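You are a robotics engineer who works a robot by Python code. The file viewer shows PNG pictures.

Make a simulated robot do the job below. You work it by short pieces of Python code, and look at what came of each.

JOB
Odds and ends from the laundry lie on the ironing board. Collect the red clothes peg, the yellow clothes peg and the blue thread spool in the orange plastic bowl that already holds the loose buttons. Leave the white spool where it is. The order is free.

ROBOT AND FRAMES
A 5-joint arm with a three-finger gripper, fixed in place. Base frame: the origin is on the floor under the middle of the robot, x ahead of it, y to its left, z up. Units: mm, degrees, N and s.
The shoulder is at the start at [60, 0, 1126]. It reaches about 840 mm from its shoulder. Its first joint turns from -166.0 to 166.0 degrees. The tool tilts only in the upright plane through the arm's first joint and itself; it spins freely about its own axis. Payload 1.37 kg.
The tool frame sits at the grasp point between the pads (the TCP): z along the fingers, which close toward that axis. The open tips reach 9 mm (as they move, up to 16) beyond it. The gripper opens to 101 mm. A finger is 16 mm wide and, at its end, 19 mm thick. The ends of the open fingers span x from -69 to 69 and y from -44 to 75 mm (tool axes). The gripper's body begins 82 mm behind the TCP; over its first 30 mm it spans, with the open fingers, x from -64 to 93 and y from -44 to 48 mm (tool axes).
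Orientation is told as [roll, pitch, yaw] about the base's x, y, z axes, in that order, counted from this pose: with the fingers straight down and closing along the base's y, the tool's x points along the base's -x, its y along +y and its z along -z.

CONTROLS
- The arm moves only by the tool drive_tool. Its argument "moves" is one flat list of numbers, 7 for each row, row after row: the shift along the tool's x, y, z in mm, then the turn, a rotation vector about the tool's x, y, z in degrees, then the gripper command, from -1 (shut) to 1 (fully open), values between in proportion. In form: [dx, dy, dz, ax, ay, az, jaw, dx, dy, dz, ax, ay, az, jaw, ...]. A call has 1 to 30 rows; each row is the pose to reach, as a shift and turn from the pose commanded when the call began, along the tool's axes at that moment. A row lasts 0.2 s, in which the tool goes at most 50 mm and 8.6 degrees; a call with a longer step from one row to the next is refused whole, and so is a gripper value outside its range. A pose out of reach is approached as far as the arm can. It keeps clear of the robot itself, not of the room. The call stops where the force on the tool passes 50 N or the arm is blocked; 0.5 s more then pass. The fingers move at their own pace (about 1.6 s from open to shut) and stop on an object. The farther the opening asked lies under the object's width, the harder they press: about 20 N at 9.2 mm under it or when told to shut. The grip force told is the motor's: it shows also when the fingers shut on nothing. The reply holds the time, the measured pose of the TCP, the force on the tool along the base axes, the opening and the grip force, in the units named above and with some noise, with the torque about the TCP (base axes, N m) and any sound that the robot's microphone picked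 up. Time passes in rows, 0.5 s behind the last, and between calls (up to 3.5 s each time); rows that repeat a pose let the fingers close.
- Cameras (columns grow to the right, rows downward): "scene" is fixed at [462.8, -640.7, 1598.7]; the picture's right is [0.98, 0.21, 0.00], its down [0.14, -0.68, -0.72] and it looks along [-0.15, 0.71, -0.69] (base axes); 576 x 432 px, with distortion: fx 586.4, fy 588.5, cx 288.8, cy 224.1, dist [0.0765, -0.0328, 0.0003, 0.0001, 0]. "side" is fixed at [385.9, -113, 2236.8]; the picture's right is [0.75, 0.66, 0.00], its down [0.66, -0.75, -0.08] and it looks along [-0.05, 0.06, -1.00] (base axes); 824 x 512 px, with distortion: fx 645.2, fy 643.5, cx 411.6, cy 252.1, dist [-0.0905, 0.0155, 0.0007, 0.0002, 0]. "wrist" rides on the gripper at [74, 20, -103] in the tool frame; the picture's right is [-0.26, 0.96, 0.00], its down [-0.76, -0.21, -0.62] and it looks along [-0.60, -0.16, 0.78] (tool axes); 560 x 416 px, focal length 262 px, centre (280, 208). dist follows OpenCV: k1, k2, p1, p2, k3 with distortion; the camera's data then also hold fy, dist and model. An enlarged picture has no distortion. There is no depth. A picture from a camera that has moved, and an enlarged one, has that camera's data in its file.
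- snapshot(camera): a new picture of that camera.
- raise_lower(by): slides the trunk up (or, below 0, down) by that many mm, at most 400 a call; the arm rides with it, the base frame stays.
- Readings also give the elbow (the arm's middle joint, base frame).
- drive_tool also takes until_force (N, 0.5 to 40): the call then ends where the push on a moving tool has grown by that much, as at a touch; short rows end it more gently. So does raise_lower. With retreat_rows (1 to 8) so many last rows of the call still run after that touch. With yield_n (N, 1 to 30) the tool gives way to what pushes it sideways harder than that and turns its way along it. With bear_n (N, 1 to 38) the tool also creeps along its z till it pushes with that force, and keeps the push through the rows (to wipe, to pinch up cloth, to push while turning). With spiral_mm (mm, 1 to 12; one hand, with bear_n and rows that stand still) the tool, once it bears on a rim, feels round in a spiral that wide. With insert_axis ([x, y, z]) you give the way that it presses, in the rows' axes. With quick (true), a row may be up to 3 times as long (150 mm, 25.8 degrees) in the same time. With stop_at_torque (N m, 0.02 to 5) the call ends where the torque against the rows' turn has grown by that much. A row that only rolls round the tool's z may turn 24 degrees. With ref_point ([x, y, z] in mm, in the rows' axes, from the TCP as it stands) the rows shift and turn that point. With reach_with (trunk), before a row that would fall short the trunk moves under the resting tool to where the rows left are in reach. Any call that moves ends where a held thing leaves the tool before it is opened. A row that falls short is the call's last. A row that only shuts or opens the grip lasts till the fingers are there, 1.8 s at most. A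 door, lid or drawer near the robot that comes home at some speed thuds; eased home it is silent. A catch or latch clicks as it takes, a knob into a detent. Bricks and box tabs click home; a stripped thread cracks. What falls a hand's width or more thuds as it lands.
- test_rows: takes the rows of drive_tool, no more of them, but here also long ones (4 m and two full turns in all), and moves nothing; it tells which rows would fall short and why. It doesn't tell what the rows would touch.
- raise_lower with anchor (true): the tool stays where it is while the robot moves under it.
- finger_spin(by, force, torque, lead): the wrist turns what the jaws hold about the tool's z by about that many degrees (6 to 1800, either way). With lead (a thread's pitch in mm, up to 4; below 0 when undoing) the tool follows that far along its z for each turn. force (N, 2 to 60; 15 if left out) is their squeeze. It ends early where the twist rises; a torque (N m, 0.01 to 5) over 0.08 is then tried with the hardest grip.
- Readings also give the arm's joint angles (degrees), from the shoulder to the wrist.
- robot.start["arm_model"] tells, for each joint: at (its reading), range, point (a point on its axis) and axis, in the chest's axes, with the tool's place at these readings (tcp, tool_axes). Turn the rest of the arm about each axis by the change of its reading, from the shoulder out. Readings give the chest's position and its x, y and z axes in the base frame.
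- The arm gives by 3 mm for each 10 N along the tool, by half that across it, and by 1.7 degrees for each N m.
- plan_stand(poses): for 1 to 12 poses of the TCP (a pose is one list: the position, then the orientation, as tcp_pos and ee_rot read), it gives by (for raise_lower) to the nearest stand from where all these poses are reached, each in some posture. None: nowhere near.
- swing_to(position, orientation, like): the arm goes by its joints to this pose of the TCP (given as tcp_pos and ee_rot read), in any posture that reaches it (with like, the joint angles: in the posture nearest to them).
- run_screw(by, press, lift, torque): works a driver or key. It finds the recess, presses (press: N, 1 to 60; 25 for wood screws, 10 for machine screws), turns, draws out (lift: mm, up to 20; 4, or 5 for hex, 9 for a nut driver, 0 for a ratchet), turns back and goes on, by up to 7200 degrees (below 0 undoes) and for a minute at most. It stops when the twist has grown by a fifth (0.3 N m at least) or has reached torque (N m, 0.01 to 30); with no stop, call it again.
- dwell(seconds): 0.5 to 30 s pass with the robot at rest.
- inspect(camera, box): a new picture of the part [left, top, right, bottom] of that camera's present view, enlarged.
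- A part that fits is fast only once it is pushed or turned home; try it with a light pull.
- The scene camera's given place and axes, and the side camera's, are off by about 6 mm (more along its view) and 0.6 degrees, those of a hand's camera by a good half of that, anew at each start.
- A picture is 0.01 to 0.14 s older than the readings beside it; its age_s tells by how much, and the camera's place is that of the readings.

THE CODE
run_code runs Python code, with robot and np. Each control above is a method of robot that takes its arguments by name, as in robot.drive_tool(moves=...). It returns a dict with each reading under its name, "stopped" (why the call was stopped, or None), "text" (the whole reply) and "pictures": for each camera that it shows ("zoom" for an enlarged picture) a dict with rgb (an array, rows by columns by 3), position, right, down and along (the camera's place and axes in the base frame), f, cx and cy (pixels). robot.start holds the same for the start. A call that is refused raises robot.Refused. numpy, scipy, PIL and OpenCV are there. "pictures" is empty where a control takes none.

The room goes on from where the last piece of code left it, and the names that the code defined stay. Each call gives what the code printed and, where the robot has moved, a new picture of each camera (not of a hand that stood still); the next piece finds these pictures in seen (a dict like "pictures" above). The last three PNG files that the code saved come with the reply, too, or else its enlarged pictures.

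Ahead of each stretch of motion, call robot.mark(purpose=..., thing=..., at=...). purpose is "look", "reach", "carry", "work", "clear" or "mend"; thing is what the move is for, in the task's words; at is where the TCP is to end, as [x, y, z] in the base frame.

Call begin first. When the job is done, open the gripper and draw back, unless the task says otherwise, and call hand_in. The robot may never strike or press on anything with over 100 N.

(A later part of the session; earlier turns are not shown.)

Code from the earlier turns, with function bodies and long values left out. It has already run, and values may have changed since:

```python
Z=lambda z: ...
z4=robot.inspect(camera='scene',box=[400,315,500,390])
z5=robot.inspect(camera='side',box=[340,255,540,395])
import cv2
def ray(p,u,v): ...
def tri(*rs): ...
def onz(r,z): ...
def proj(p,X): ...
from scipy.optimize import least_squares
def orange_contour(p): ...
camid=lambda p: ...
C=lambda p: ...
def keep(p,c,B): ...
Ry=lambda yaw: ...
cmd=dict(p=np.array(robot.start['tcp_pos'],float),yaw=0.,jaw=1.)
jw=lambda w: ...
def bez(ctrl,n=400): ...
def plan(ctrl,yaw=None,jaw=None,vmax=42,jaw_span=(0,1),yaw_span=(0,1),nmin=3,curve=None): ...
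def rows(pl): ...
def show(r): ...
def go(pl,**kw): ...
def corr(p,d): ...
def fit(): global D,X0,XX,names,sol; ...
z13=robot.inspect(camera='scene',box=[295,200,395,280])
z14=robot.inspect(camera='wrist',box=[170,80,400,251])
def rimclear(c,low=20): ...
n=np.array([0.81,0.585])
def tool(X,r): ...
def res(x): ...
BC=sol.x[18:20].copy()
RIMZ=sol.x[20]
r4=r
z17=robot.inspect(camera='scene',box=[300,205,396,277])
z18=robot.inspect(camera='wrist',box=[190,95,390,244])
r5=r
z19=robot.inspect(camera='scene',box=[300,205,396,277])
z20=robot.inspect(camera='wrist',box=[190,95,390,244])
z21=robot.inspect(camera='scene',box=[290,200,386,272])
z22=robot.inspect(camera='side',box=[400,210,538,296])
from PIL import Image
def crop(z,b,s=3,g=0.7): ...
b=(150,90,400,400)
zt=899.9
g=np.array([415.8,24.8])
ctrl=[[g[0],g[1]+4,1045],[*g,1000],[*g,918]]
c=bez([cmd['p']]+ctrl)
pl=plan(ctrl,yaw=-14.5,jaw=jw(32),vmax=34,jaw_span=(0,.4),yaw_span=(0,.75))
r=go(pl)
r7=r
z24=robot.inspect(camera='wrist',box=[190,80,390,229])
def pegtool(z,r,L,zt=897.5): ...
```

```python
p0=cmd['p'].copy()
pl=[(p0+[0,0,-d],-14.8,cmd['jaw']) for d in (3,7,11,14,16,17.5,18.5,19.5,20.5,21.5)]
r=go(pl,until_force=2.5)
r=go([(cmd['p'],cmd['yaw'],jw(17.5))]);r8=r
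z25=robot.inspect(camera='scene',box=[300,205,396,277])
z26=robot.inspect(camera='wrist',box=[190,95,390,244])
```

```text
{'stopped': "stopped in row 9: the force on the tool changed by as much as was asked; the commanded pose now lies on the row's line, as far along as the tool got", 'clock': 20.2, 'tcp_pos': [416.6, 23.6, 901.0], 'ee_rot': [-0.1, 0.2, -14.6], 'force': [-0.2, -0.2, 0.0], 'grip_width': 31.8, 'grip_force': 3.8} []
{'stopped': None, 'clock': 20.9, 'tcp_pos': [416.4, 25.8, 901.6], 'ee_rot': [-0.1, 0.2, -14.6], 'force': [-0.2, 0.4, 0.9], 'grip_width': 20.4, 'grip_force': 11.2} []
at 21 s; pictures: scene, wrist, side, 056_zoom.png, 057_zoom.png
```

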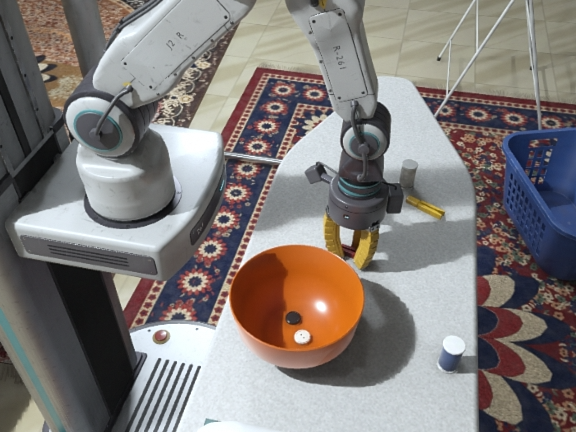

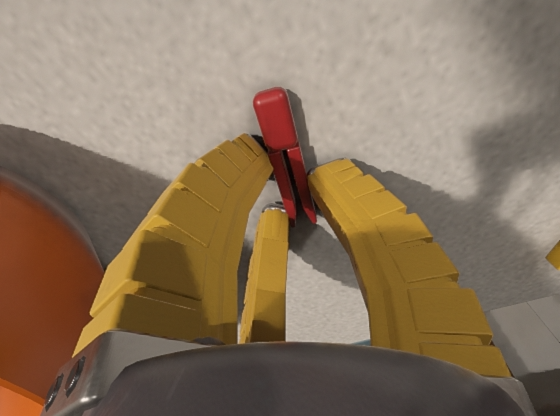

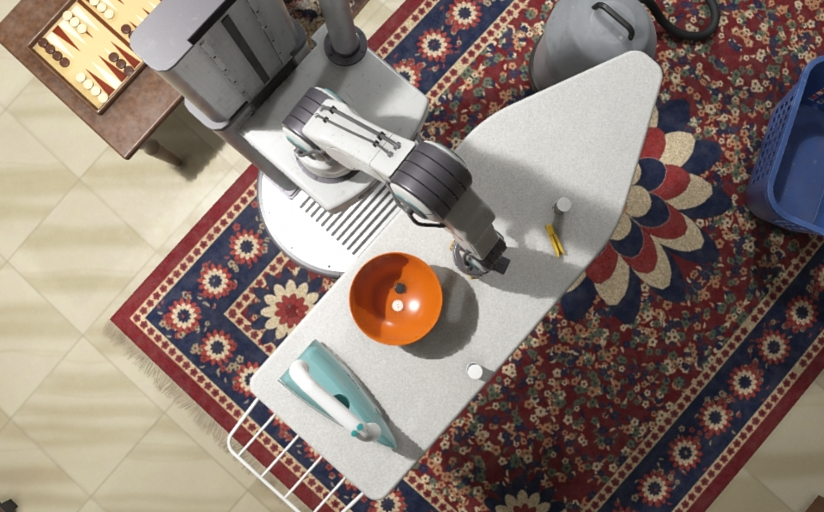

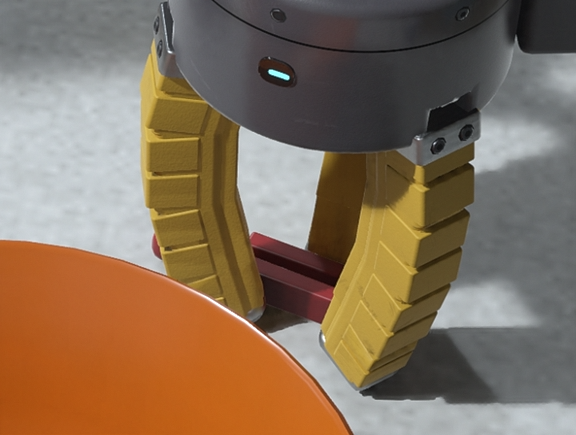

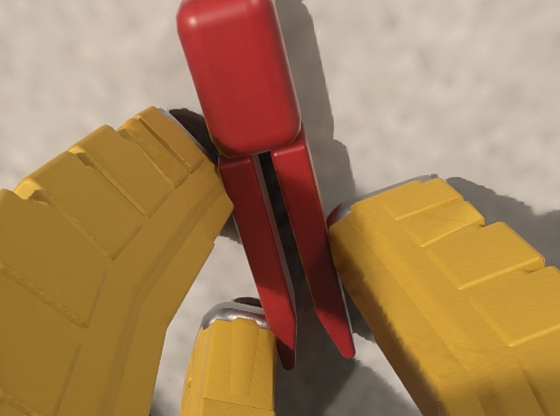

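```python
cmd['p']=np.array([416.5,24.7,901.2]);cmd['yaw']=-14.6
q=BC+22*n+9*np.array([.588,-.809])
robot.mark(purpose='carry',thing='red clothes peg',at=[q[0],q[1],909])
r=go(plan([cmd['p']+[0,0,28]],vmax=9));r9=r
z27=robot.inspect(camera='scene',box=[300,195,396,267])
z28=robot.inspect(camera='wrist',box=[190,95,390,244])
```

```text
{'stopped': None, 'clock': 22.2, 'tcp_pos': [415.9, 26.3, 927.4], 'ee_rot': [-0.1, 0.3, -14.6], 'force': [-0.6, 0.6, 0.6], 'grip_width': 20.0, 'grip_force': 11.2} []
at 22 s; pictures: scene, wrist, side, 060_zoom.png, 061_zoom.png
```

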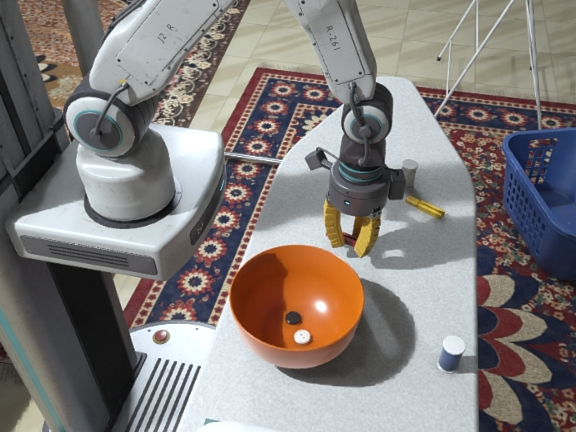

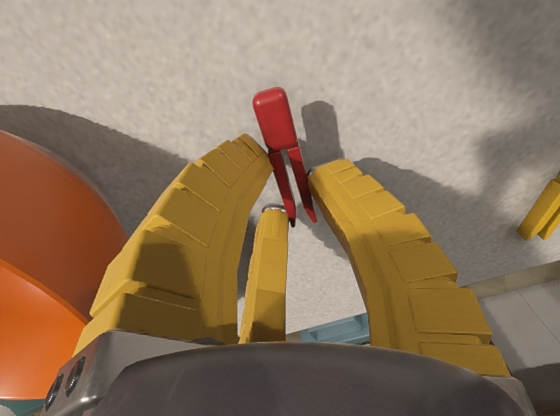

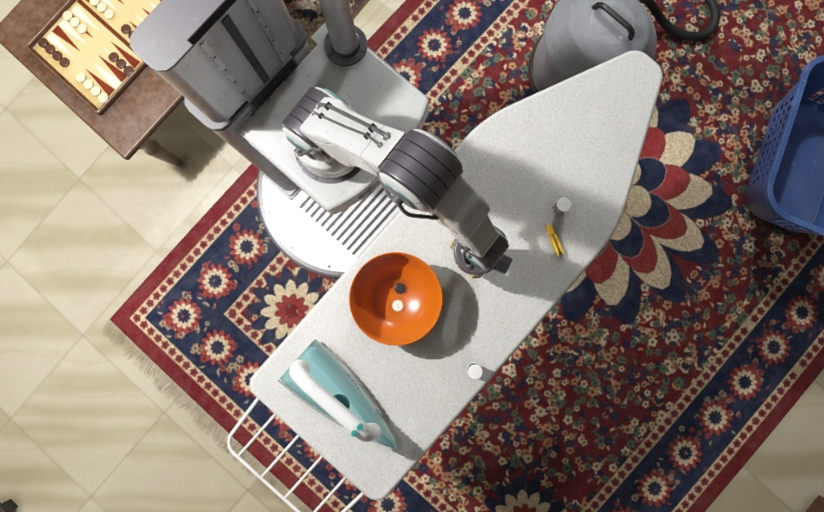

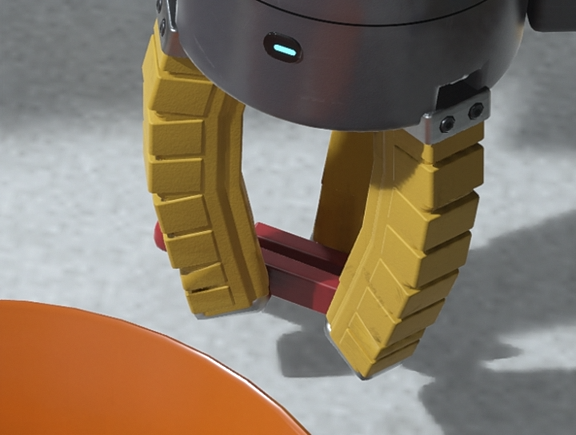

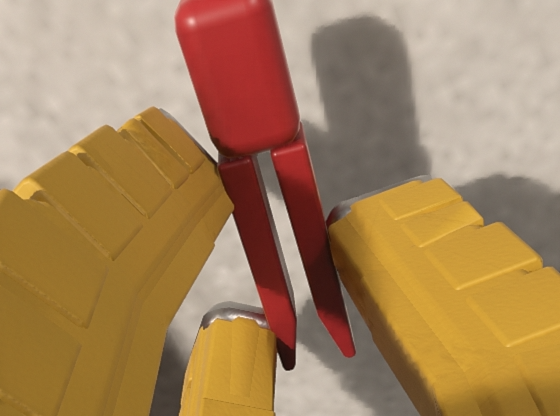

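```python
H=1042;p=cmd['p']
ctrl=[[p[0],p[1],H-10],[p[0],p[1],H],[q[0]-5,q[1]-8,H+10],[q[0]-5,q[1]-8,H],[*q,925]]
c=bez([cmd['p']]+ctrl);print([round(rimclear(c[i:i+20])) for i in range(0,400,20)])
pl=plan(ctrl,yaw=-54,vmax=32,yaw_span=(.1,.85))
r=go(pl);r10=r
z29=robot.inspect(camera='scene',box=[240,270,370,368])
z30=robot.inspect(camera='wrist',box=[160,70,410,256])
```

```text
[33, 33, 35, 34, 29, 27, 27, 29, 34, 37, 38, 36, 33, 31, 29, 28, 28, 25, 19, 18]
{'stopped': None, 'clock': 25.7, 'tcp_pos': [382.8, -135.2, 923.1], 'ee_rot': [-0.2, 0.3, -54.1], 'force': [0.0, 0.3, 0.4], 'grip_width': 20.0, 'grip_force': 10.8} []
at 26 s; pictures: scene, wrist, side, 064_zoom.png, 065_zoom.png
```

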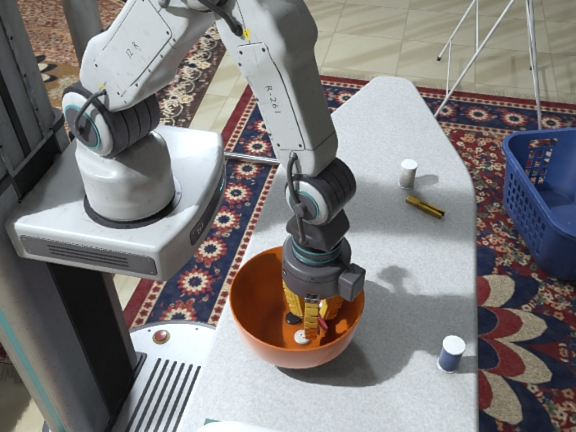

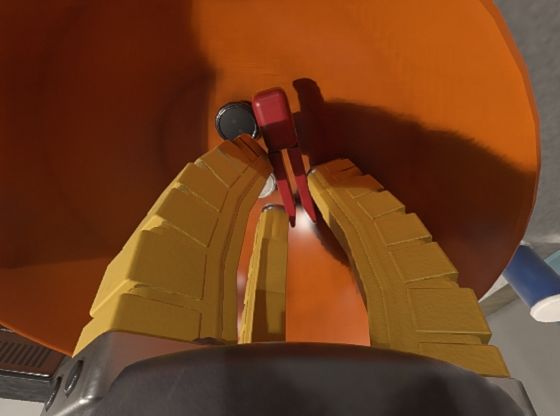

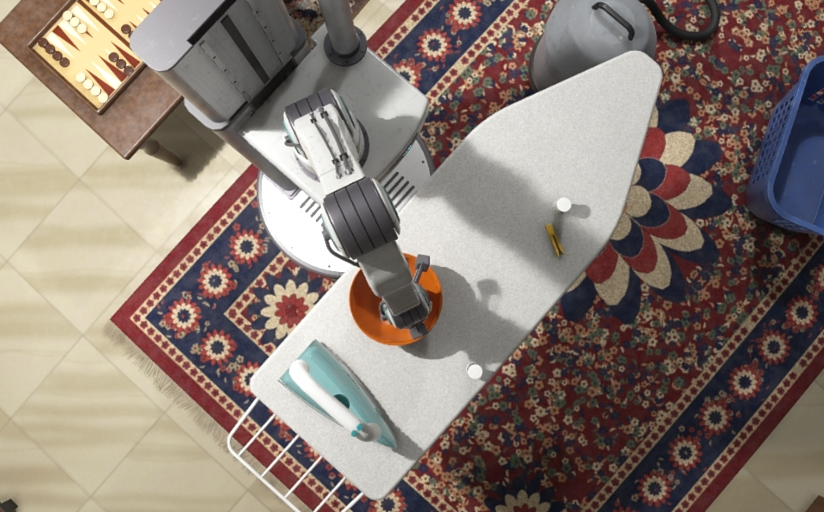

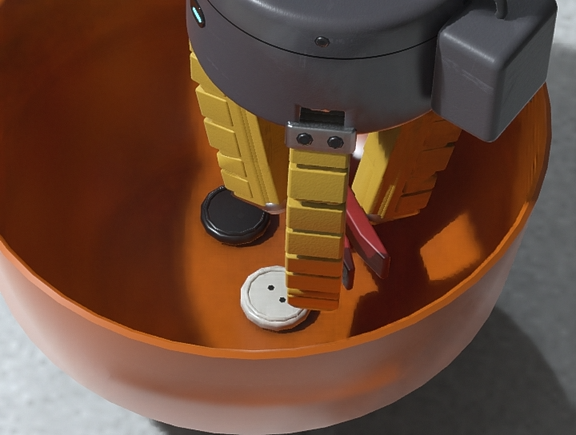

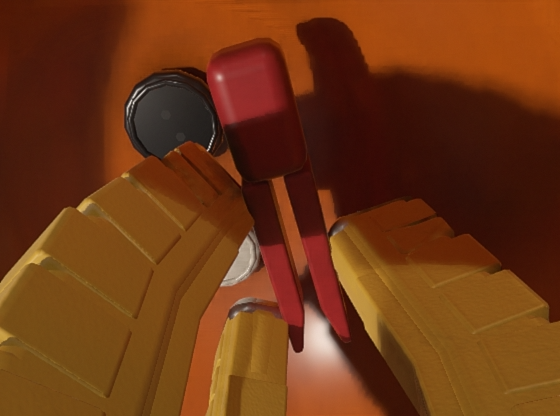

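```python
r=go(plan([cmd['p']+[0,0,-12.5]],vmax=5),until_force=2.5)
robot.mark(purpose='clear',thing='red clothes peg',at=[float(x) for x in cmd['p']])
r=go([(cmd['p'],cmd['yaw'],jw(32))])
z30=robot.inspect(camera='wrist',box=[160,70,410,256])
```

```text
{'stopped': "stopped in row 4: the force on the tool changed by as much as was asked; the commanded pose now lies on the row's line, as far along as the tool got", 'clock': 27.9, 'tcp_pos': [382.6, -134.4, 912.5], 'ee_rot': [-0.2, 0.2, -54.1], 'force': [-0.4, -0.9, 0.6], 'grip_width': 20.0, 'grip_force': 10.4} []
{'stopped': None, 'clock': 28.6, 'tcp_pos': [383.2, -134.9, 912.2], 'ee_rot': [-0.1, 0.2, -54.1], 'force': [-1.1, -0.1, 3.0], 'grip_width': 31.4, 'grip_force': 3.1} []
at 29 s; pictures: scene, wrist, side, 069_zoom.png
```

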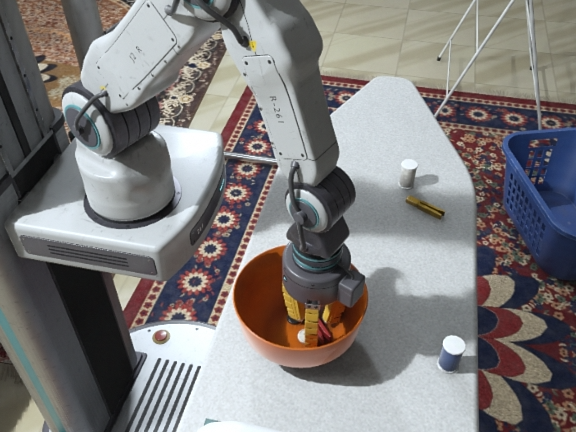

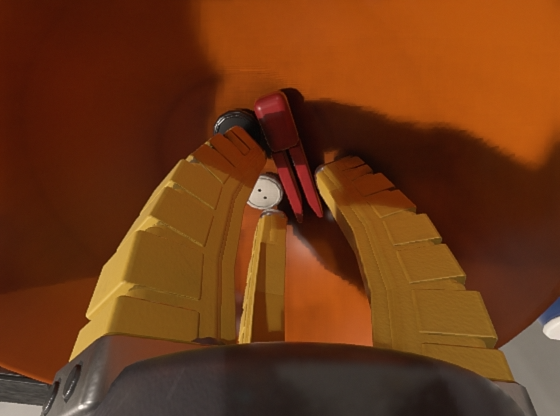

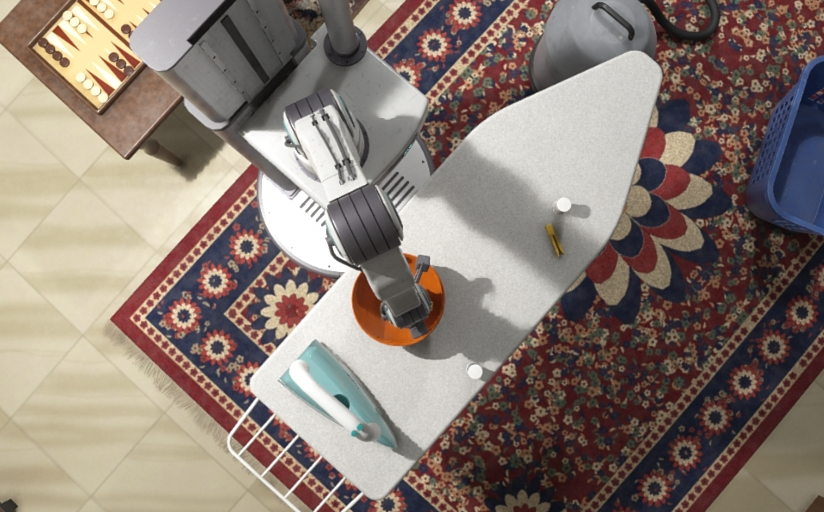

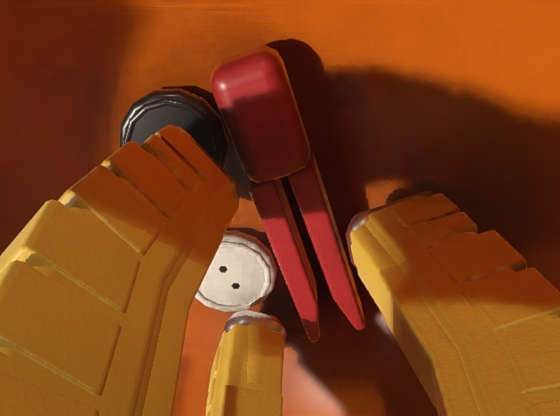

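```python
g=np.array([534.4,160.]);p=cmd['p'].copy();H=1045
ctrl=[[p[0]-4,p[1]-4,H-10],[p[0]-4,p[1]-4,H+15],[p[0]+25,p[1]+55,H+15],[*g,H-5],[*g,990],[*g,919]]
c=bez([p]+ctrl);print([round(rimclear(c[i:i+20])) for i in range(0,400,20)],c[:,2].max())
pl=plan(ctrl,yaw=-27.3,jaw=jw(32),vmax=44,yaw_span=(.2,.85))
t=robot.test_rows(moves=rows(pl));print(len(pl),t['text'])
robot.mark(purpose='reach',thing='yellow clothes peg',at=[g[0],g[1],901])
r=go(pl);r11=r
z31=robot.inspect(camera='wrist',box=[190,70,390,219])
z32=robot.inspect(camera='side',box=[328,255,466,350])
```

```text
[16, 20, 25, 27, 27, 30, 35, 41, 44, 45, 47, 63, 89, 117, 144, 155, 162, 166, 164, 161] 1043.3904217149873
17 every row is in reach
{'stopped': None, 'clock': 33.0, 'tcp_pos': [535.7, 159.6, 916.8], 'ee_rot': [-0.3, 0.2, -27.4], 'force': [1.1, -0.5, 0.6], 'grip_width': 31.4, 'grip_force': 3.9} []
at 33 s; pictures: scene, wrist, side, 073_zoom.png, 074_zoom.png
```

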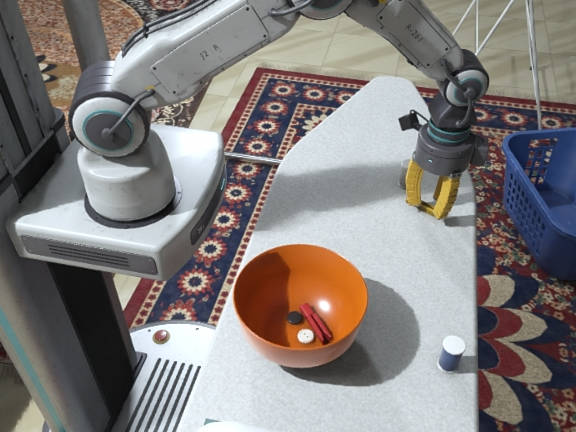

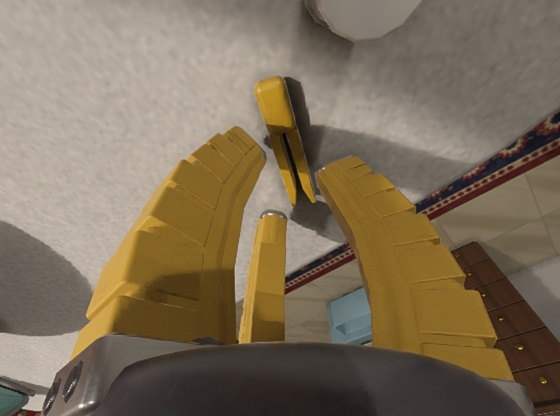

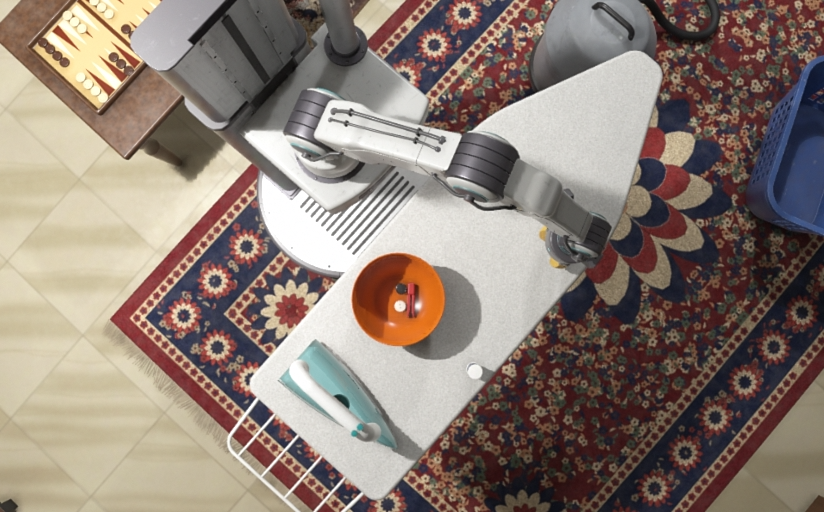

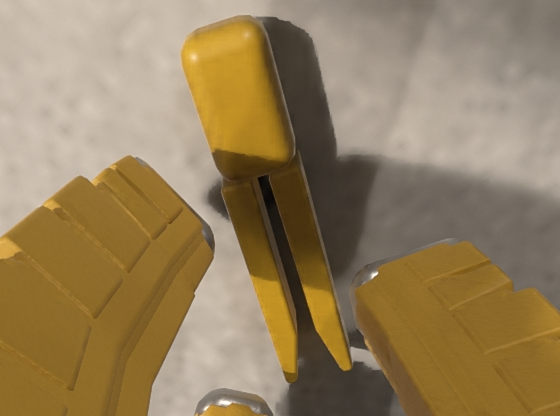

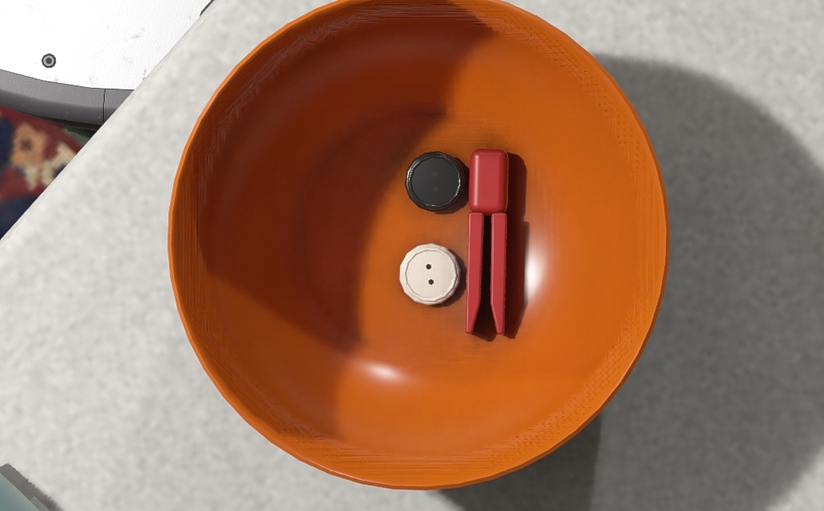

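```python
pegtool(z31,r11,[(222,187),(301,168),(291,382),(347,370)])
rim=np.array([onz(ray(C(Z(z32)),*a),RIMZ)[:2] for a in[(168,240),(668,240),(418,490),(241,63),(595,63)]])
s_=least_squares(lambda x:np.linalg.norm(rim-x[:2],axis=1)-x[2],[361,-141,91]);print(s_.x)
for nm,a in dict(wb=(430,273),bb=(435,181),rh=(489,150),rt=(487,334)).items():print(nm,onz(ray(C(Z(z32)),*a),897))
```

```text
root [20.26  4.15 19.3 ] tip [-26.35   4.72  19.3 ] width 14.599539318531377 ang 0.7035553740637546
[ 365.57 -139.26   90.83]
wb [ 376.64 -147.68  897.  ]
bb [ 354.54 -119.8   897.  ]
rh [362.29 -96.95 897.  ]
rt [ 408.7  -150.69  897.  ]
at 33 s; pictures: none, as the robot has not moved
```

```python
BC=s_.x[:2].copy()
p0=cmd['p'].copy()
pl=[(p0+[0,0,-d],-26.6,cmd['jaw']) for d in (3,7,11,14,16,17.5,18.5,19.5,20.5,21.5,22.5)]
r=go(pl,until_force=2.5);ra=r
if r['stopped'] and r['tcp_pos'][2]<903.5:
    r=go([(cmd['p'],cmd['yaw'],jw(17.5))]);r12=r
z33=robot.inspect(camera='scene',box=[380,165,476,237])
z34=robot.inspect(camera='wrist',box=[190,95,390,244])
```

```text
{'stopped': "stopped in row 10: the force on the tool changed by as much as was asked; the commanded pose now lies on the row's line, as far along as the tool got", 'clock': 35.5, 'tcp_pos': [538.4, 156.6, 900.4], 'ee_rot': [-0.1, 0.1, -26.9], 'force': [0.5, 0.6, 1.5], 'grip_width': 32.0, 'grip_force': 3.3} []
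{'stopped': None, 'clock': 37.0, 'tcp_pos': [538.3, 156.8, 900.3], 'ee_rot': [-0.2, 0.1, -26.9], 'force': [0.3, 0.4, -0.2], 'grip_width': 20.4, 'grip_force': 10.6} []
at 37 s; pictures: scene, wrist, side, 078_zoom.png, 079_zoom.png
```

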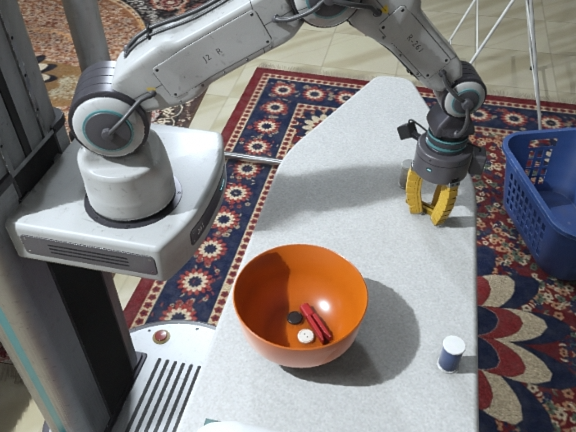

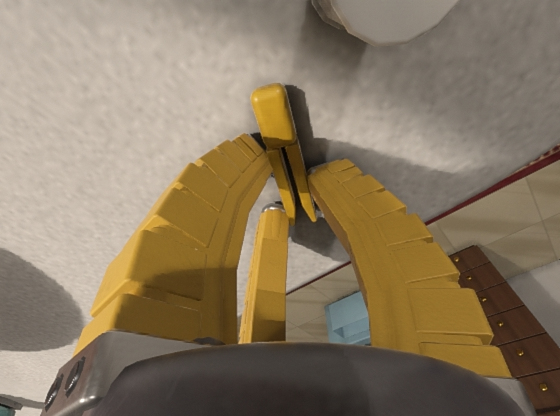

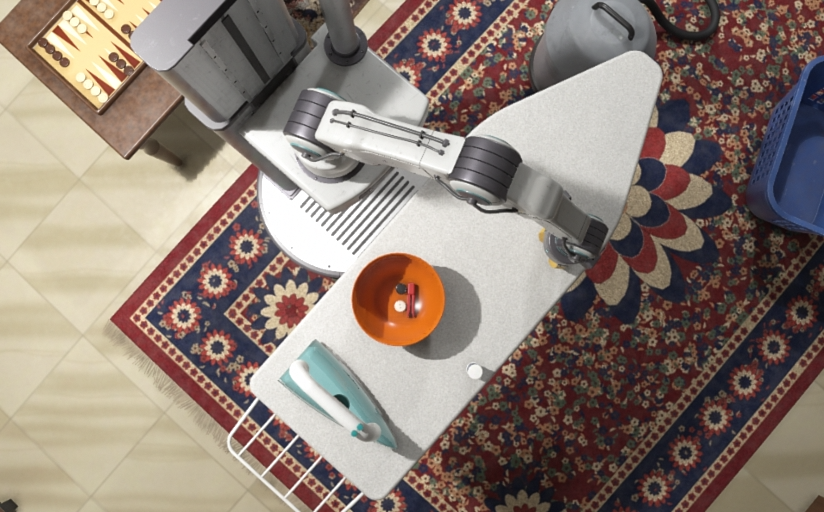

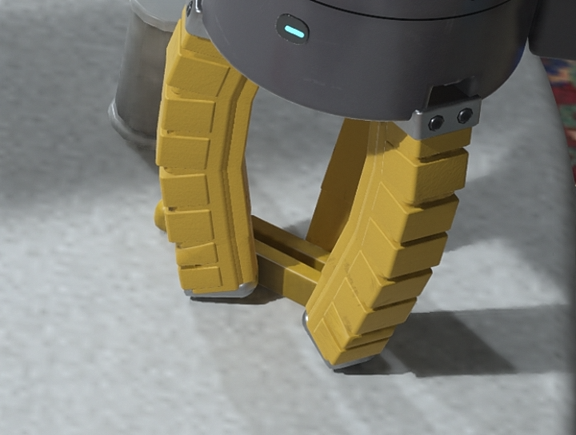

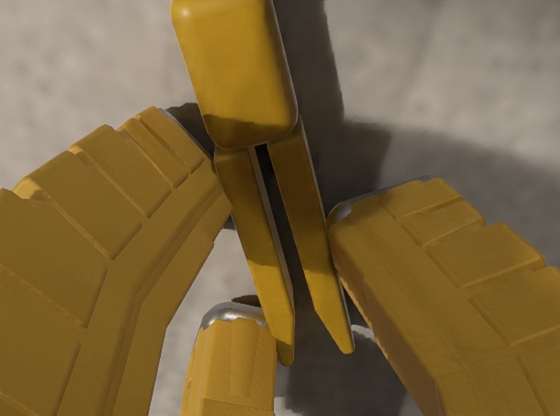

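```python
cmd['yaw']=-26.9
q=np.array([374.4,-144.8]);p=cmd['p'].copy();H=1045
ctrl=[[p[0],p[1],985],[p[0],p[1],H-10],[q[0]+25,q[1]+55,H+15],[q[0]-3,q[1]-4,H+10],[q[0]-2,q[1]-3,H-20],[*q,921.5]]
c=bez([p]+ctrl);print([round(rimclear(c[i:i+20])) for i in range(0,400,20)],c[:,2].max())
pl=plan(ctrl,yaw=-49,vmax=34,yaw_span=(.2,.85))
print(len(pl))
robot.mark(purpose='carry',thing='yellow clothes peg',at=[q[0],q[1],920])
r=go(pl);r13=r
z35=robot.inspect(camera='scene',box=[240,270,370,368])
z36=robot.inspect(camera='wrist',box=[160,70,410,256])
```

```text
[154, 156, 157, 152, 145, 135, 107, 78, 52, 40, 40, 40, 37, 35, 36, 38, 40, 35, 31, 25] 1039.496140504132
23
{'stopped': None, 'clock': 42.5, 'tcp_pos': [372.8, -143.0, 920.3], 'ee_rot': [0.0, 0.1, -48.9], 'force': [-1.0, 0.3, 0.0], 'grip_width': 20.4, 'grip_force': 10.1} []
at 43 s; pictures: scene, wrist, side, 082_zoom.png, 083_zoom.png
```

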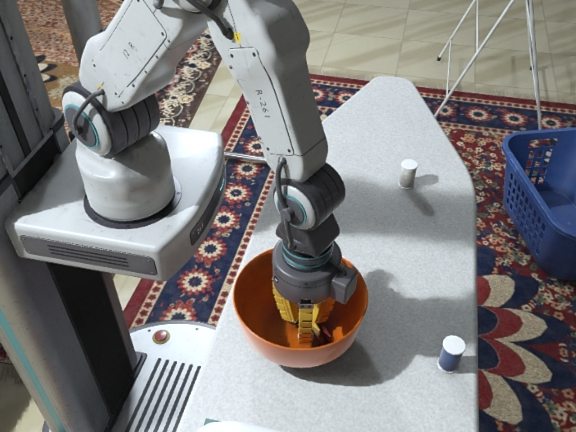

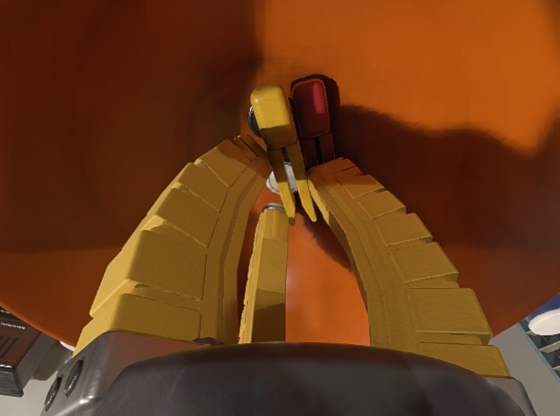

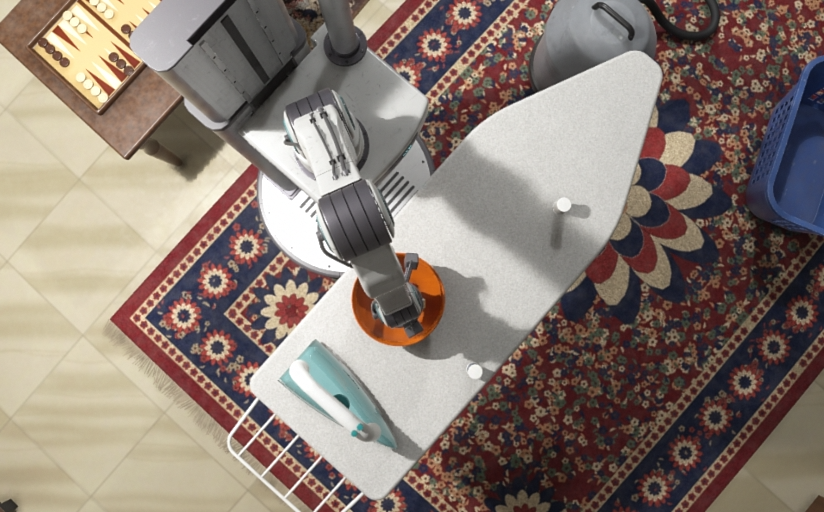

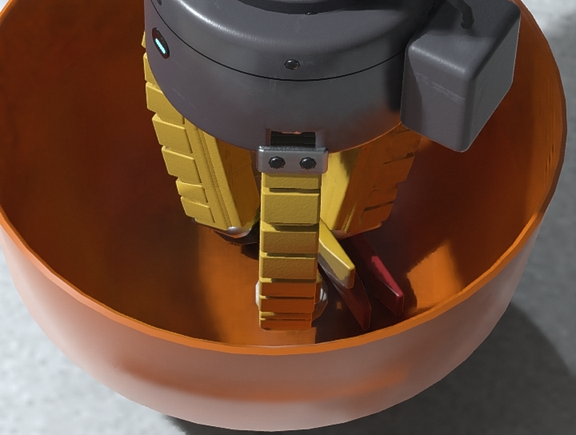

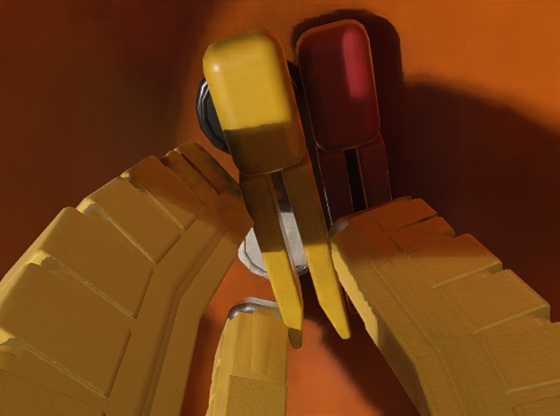

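```python
robot.mark(purpose='clear',thing='yellow clothes peg',at=[float(x) for x in cmd['p']])
r=go([(cmd['p'],cmd['yaw'],jw(32))])
g=np.array([576.5,-146.5]);p=cmd['p'].copy();H=1040
ctrl=[[p[0]-3,p[1],H-10],[p[0]-3,p[1],H+10],[*g,H+10],[*g,H-10],[*g,966]]
c=bez([p]+ctrl);print([round(rimclear(c[i:i+20])) for i in range(0,400,20)],c[:,2].max())
pl=plan(ctrl,jaw=jw(58),vmax=42,jaw_span=(.3,.7))
t=robot.test_rows(moves=rows(pl));print(len(pl),t['text'])
if 'every row' in t['text']:
    robot.mark(purpose='reach',thing='blue thread spool',at=[g[0],g[1],924])
    r=go(pl);r14=r
z37=robot.inspect(camera='wrist',box=[170,70,400,241])
z38=robot.inspect(camera='scene',box=[390,280,530,385])
z39=robot.inspect(camera='scene',box=[240,270,370,368])
```

```text
{'stopped': None, 'clock': 43.3, 'tcp_pos': [372.5, -142.6, 920.5], 'ee_rot': [0.0, 0.1, -48.8], 'force': [-0.3, -0.9, 0.2], 'grip_width': 32.3, 'grip_force': 3.7} []
[25, 31, 32, 32, 27, 25, 25, 29, 34, 37, 39, 39, 40, 47, 55, 63, 70, 75, 73, 70] 1037.2634118516335
12 every row is in reach
{'stopped': None, 'clock': 46.2, 'tcp_pos': [575.1, -143.5, 964.7], 'ee_rot': [-0.1, 0.2, -48.8], 'force': [-0.2, 0.2, 0.8], 'grip_width': 56.9, 'grip_force': 2.3} []
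at 46 s; pictures: scene, wrist, side, 088_zoom.png, 089_zoom.png, 090_zoom.png
```

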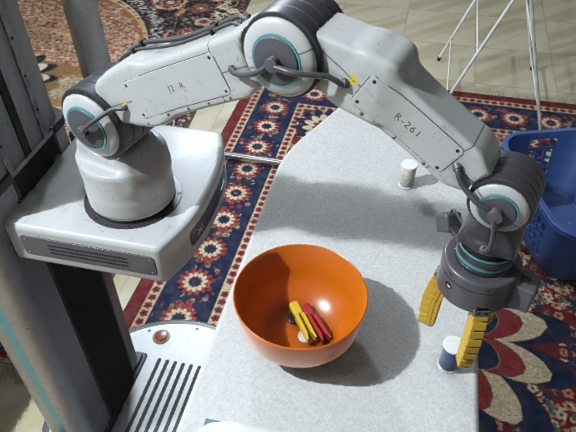

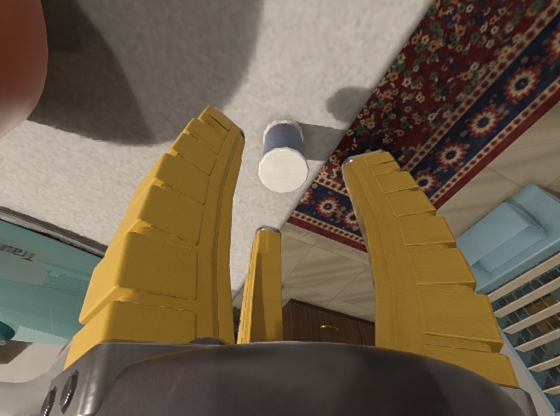

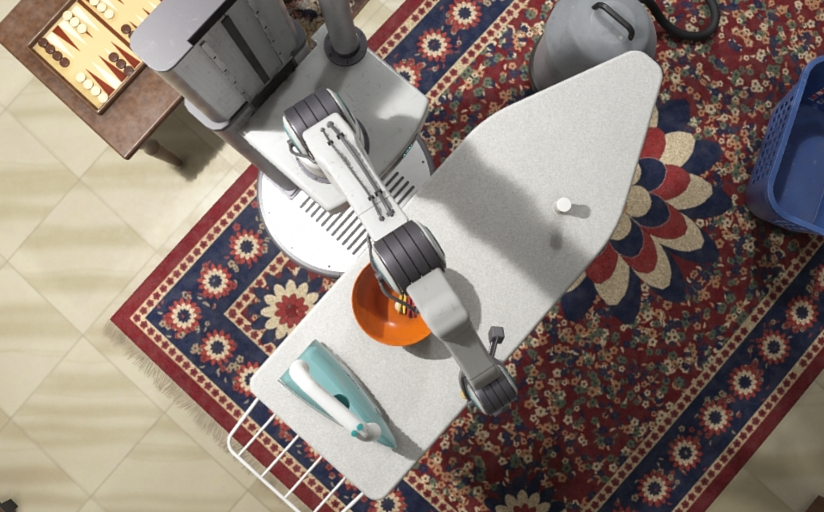

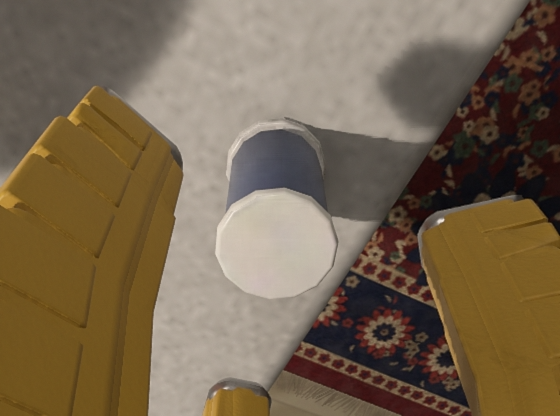

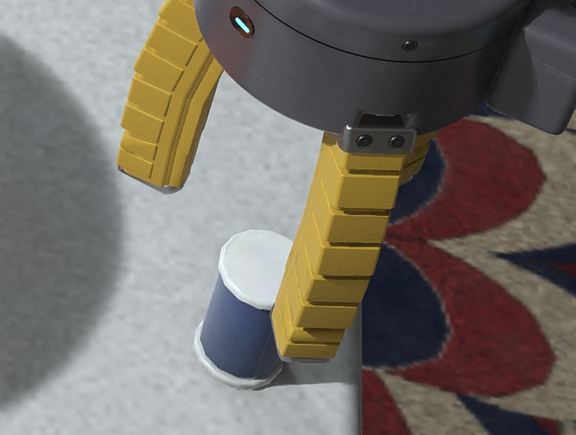

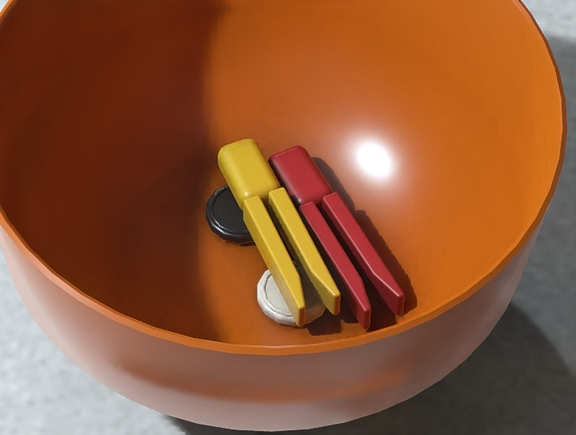

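```python
X,e=tri(ray(C(Z(z37)),277,246),ray(C(Z(z4)),314,173),ray(C(Z(z5)),539,424));print(X,e,tool(X,r14))
for zt in (933,935,937):
    L=np.array([onz(ray(C(Z(z37)),*a),zt) for a in[(217,245),(337,245),(275,191),(275,297),(234,207),(320,281)]])
    s2=least_squares(lambda x:np.linalg.norm(L[:,:2]-x[:2],axis=1)-x[2],[576,-146,15]);print(zt,s2.x,tool(np.r_[s2.x[:2],zt],r14))
for nm,a in dict(wb=(288,291),bb=(237,210)).items():print(nm,onz(ray(C(Z(z39)),*a),896))
```

```text
[ 576.49 -146.4   937.62] [0.6, 0.5, 0.3] [-3.09 -0.86 27.08]
933 [ 578.45 -149.28   14.89] [-6.56 -1.29 31.7 ]
935 [ 577.92 -148.24   14.67] [-5.43 -1.   29.7 ]
937 [ 577.4  -147.21   14.45] [-4.3  -0.71 27.7 ]
wb [ 375.53 -147.85  896.  ]
bb [ 352.46 -119.71  896.  ]
at 46 s; pictures: none, as the robot has not moved
```

```python
p=cmd['p'].copy();d=np.array([2.2,-3.8,0])
r=go(plan([p+d+[0,0,-15],p+d+[0,0,-40.5]],jaw=jw(48),vmax=16,jaw_span=(.5,1)))
if not r['stopped'] and np.linalg.norm(np.array(r['tcp_pos'][:2])-[577.3,-147.3])<3:
    r=go([(cmd['p'],cmd['yaw'],jw(21.5))]);r15=r
z40=robot.inspect(camera='wrist',box=[170,100,400,271])
z41=robot.inspect(camera='scene',box=[390,290,530,395])
```

```text
{'stopped': None, 'clock': 47.7, 'tcp_pos': [577.8, -148.5, 924.0], 'ee_rot': [-0.2, 0.3, -48.8], 'force': [1.1, -1.1, -1.2], 'grip_width': 47.7, 'grip_force': 3.4} []
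{'stopped': None, 'clock': 48.9, 'tcp_pos': [577.6, -148.1, 924.4], 'ee_rot': [-0.2, 0.2, -48.8], 'force': [0.5, 1.0, 0.6], 'grip_width': 24.9, 'grip_force': 11.4} []
at 49 s; pictures: scene, wrist, side, 094_zoom.png, 095_zoom.png
```

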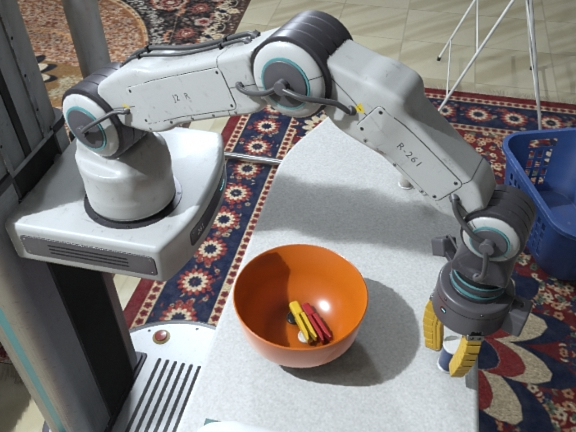

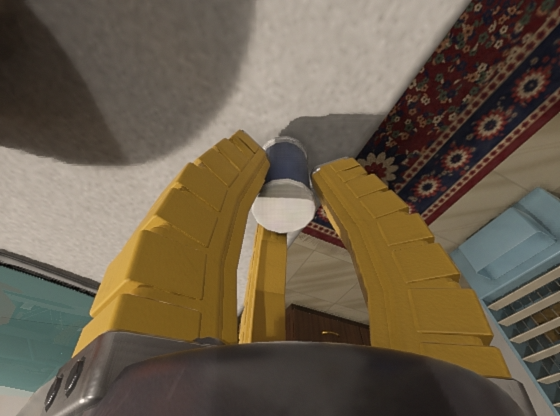

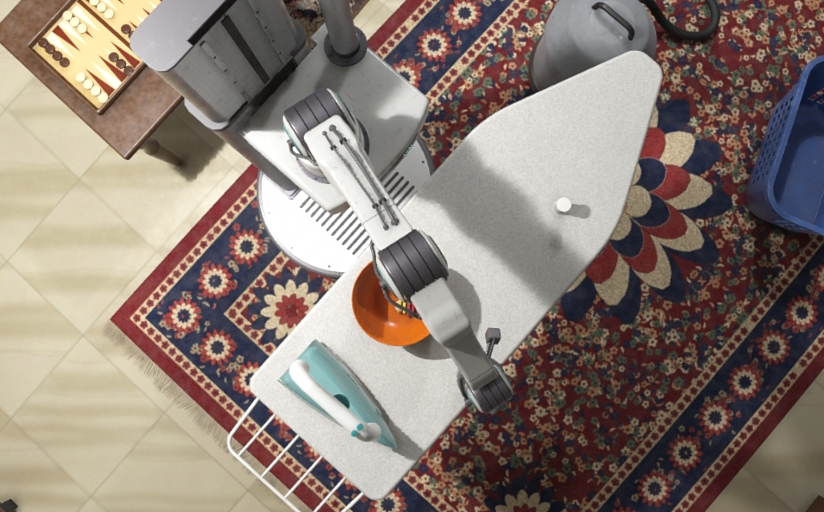

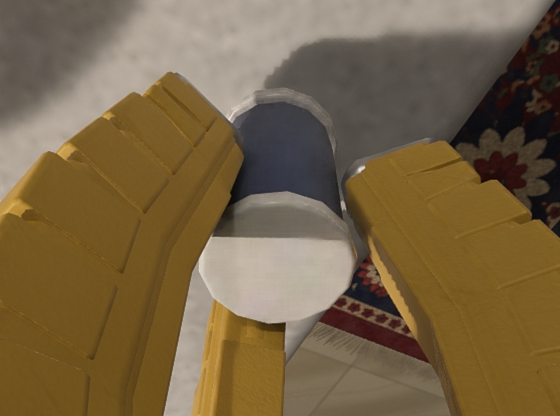

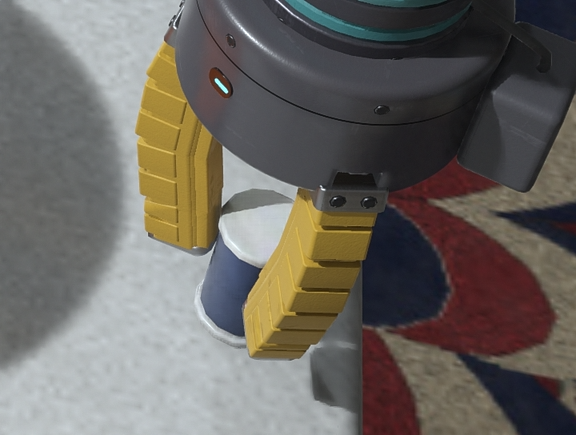

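```python
q=np.array([348.6,-153.5]);p=cmd['p'].copy();H=1062
ctrl=[[p[0],p[1],H-50],[p[0],p[1],H],[q[0]+5,q[1]+8,H+20],[q[0]+3,q[1]+5,H-10],[*q,940]]
c=bez([p]+ctrl);print([round(rimclear(c[i:i+20],low=40)) for i in range(0,400,20)],c[:,2].max())
pl=plan(ctrl,vmax=34)
t=robot.test_rows(moves=rows(pl));print(len(pl),t['text'])
if 'every row' in t['text']:
    robot.mark(purpose='carry',thing='blue thread spool',at=[347,-151.5,928])
    r=go(pl);r16=r
z42=robot.inspect(camera='scene',box=[240,270,370,368])
z43=robot.inspect(camera='wrist',box=[160,70,410,256])
```

```text
[39, 56, 70, 69, 59, 46, 33, 25, 25, 29, 33, 33, 32, 32, 36, 41, 37, 33, 22, 19] 1052.4195177732333
18 every row is in reach
{'stopped': None, 'clock': 52.8, 'tcp_pos': [347.7, -150.5, 939.8], 'ee_rot': [-0.1, 0.3, -48.8], 'force': [-0.5, 0.6, 0.7], 'grip_width': 24.9, 'grip_force': 11.9} []
at 53 s; pictures: scene, wrist, side, 099_zoom.png, 100_zoom.png
```

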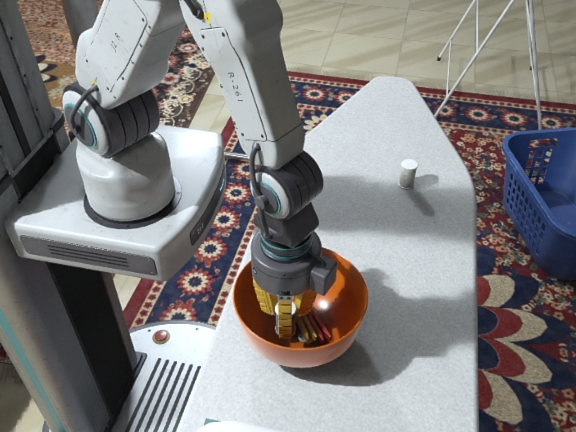

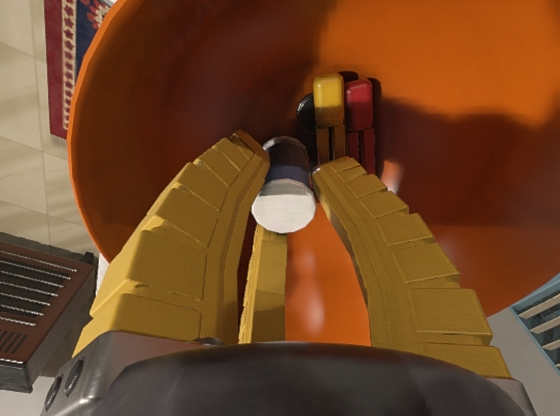

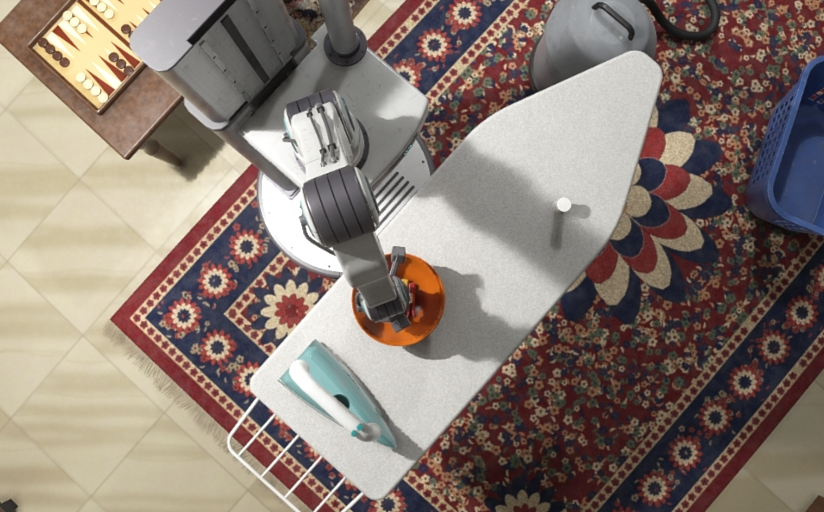

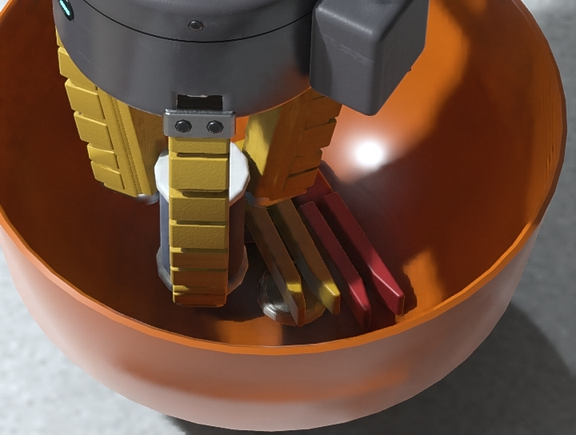

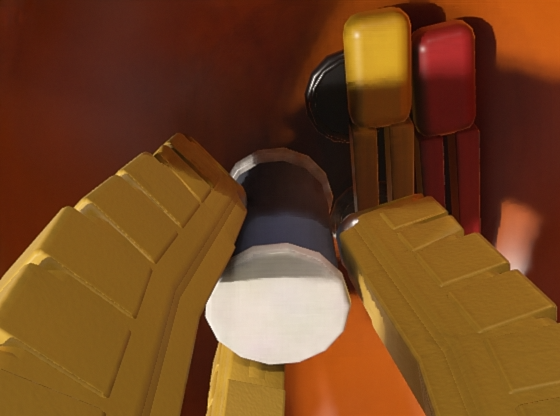

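```python
p0=cmd['p'].copy()
pl=[(p0+[0,0,-d],cmd['yaw'],cmd['jaw']) for d in (2.5,5.5,8,10,11.5,12.5,13.5,14.5,15.5,16.5)]
r=go(pl,until_force=2)
if r['tcp_pos'][2]<932:
    robot.mark(purpose='clear',thing='blue thread spool',at=[float(x) for x in cmd['p']])
    r=go([(cmd['p'],cmd['yaw'],jw(44))])
z44=robot.inspect(camera='wrist',box=[160,70,410,256])
```

```text
{'stopped': "stopped in row 7: the force on the tool changed by as much as was asked; the commanded pose now lies on the row's line, as far along as the tool got", 'clock': 54.6, 'tcp_pos': [346.9, -151.3, 927.9], 'ee_rot': [-0.1, 0.3, -48.8], 'force': [0.2, -0.2, -0.9], 'grip_width': 24.9, 'grip_force': 12.0} []
{'stopped': None, 'clock': 55.8, 'tcp_pos': [347.5, -151.7, 928.3], 'ee_rot': [-0.1, 0.2, -48.8], 'force': [0.7, -0.5, 0.4], 'grip_width': 43.1, 'grip_force': 3.0} []
at 56 s; pictures: scene, wrist, side, 104_zoom.png
```

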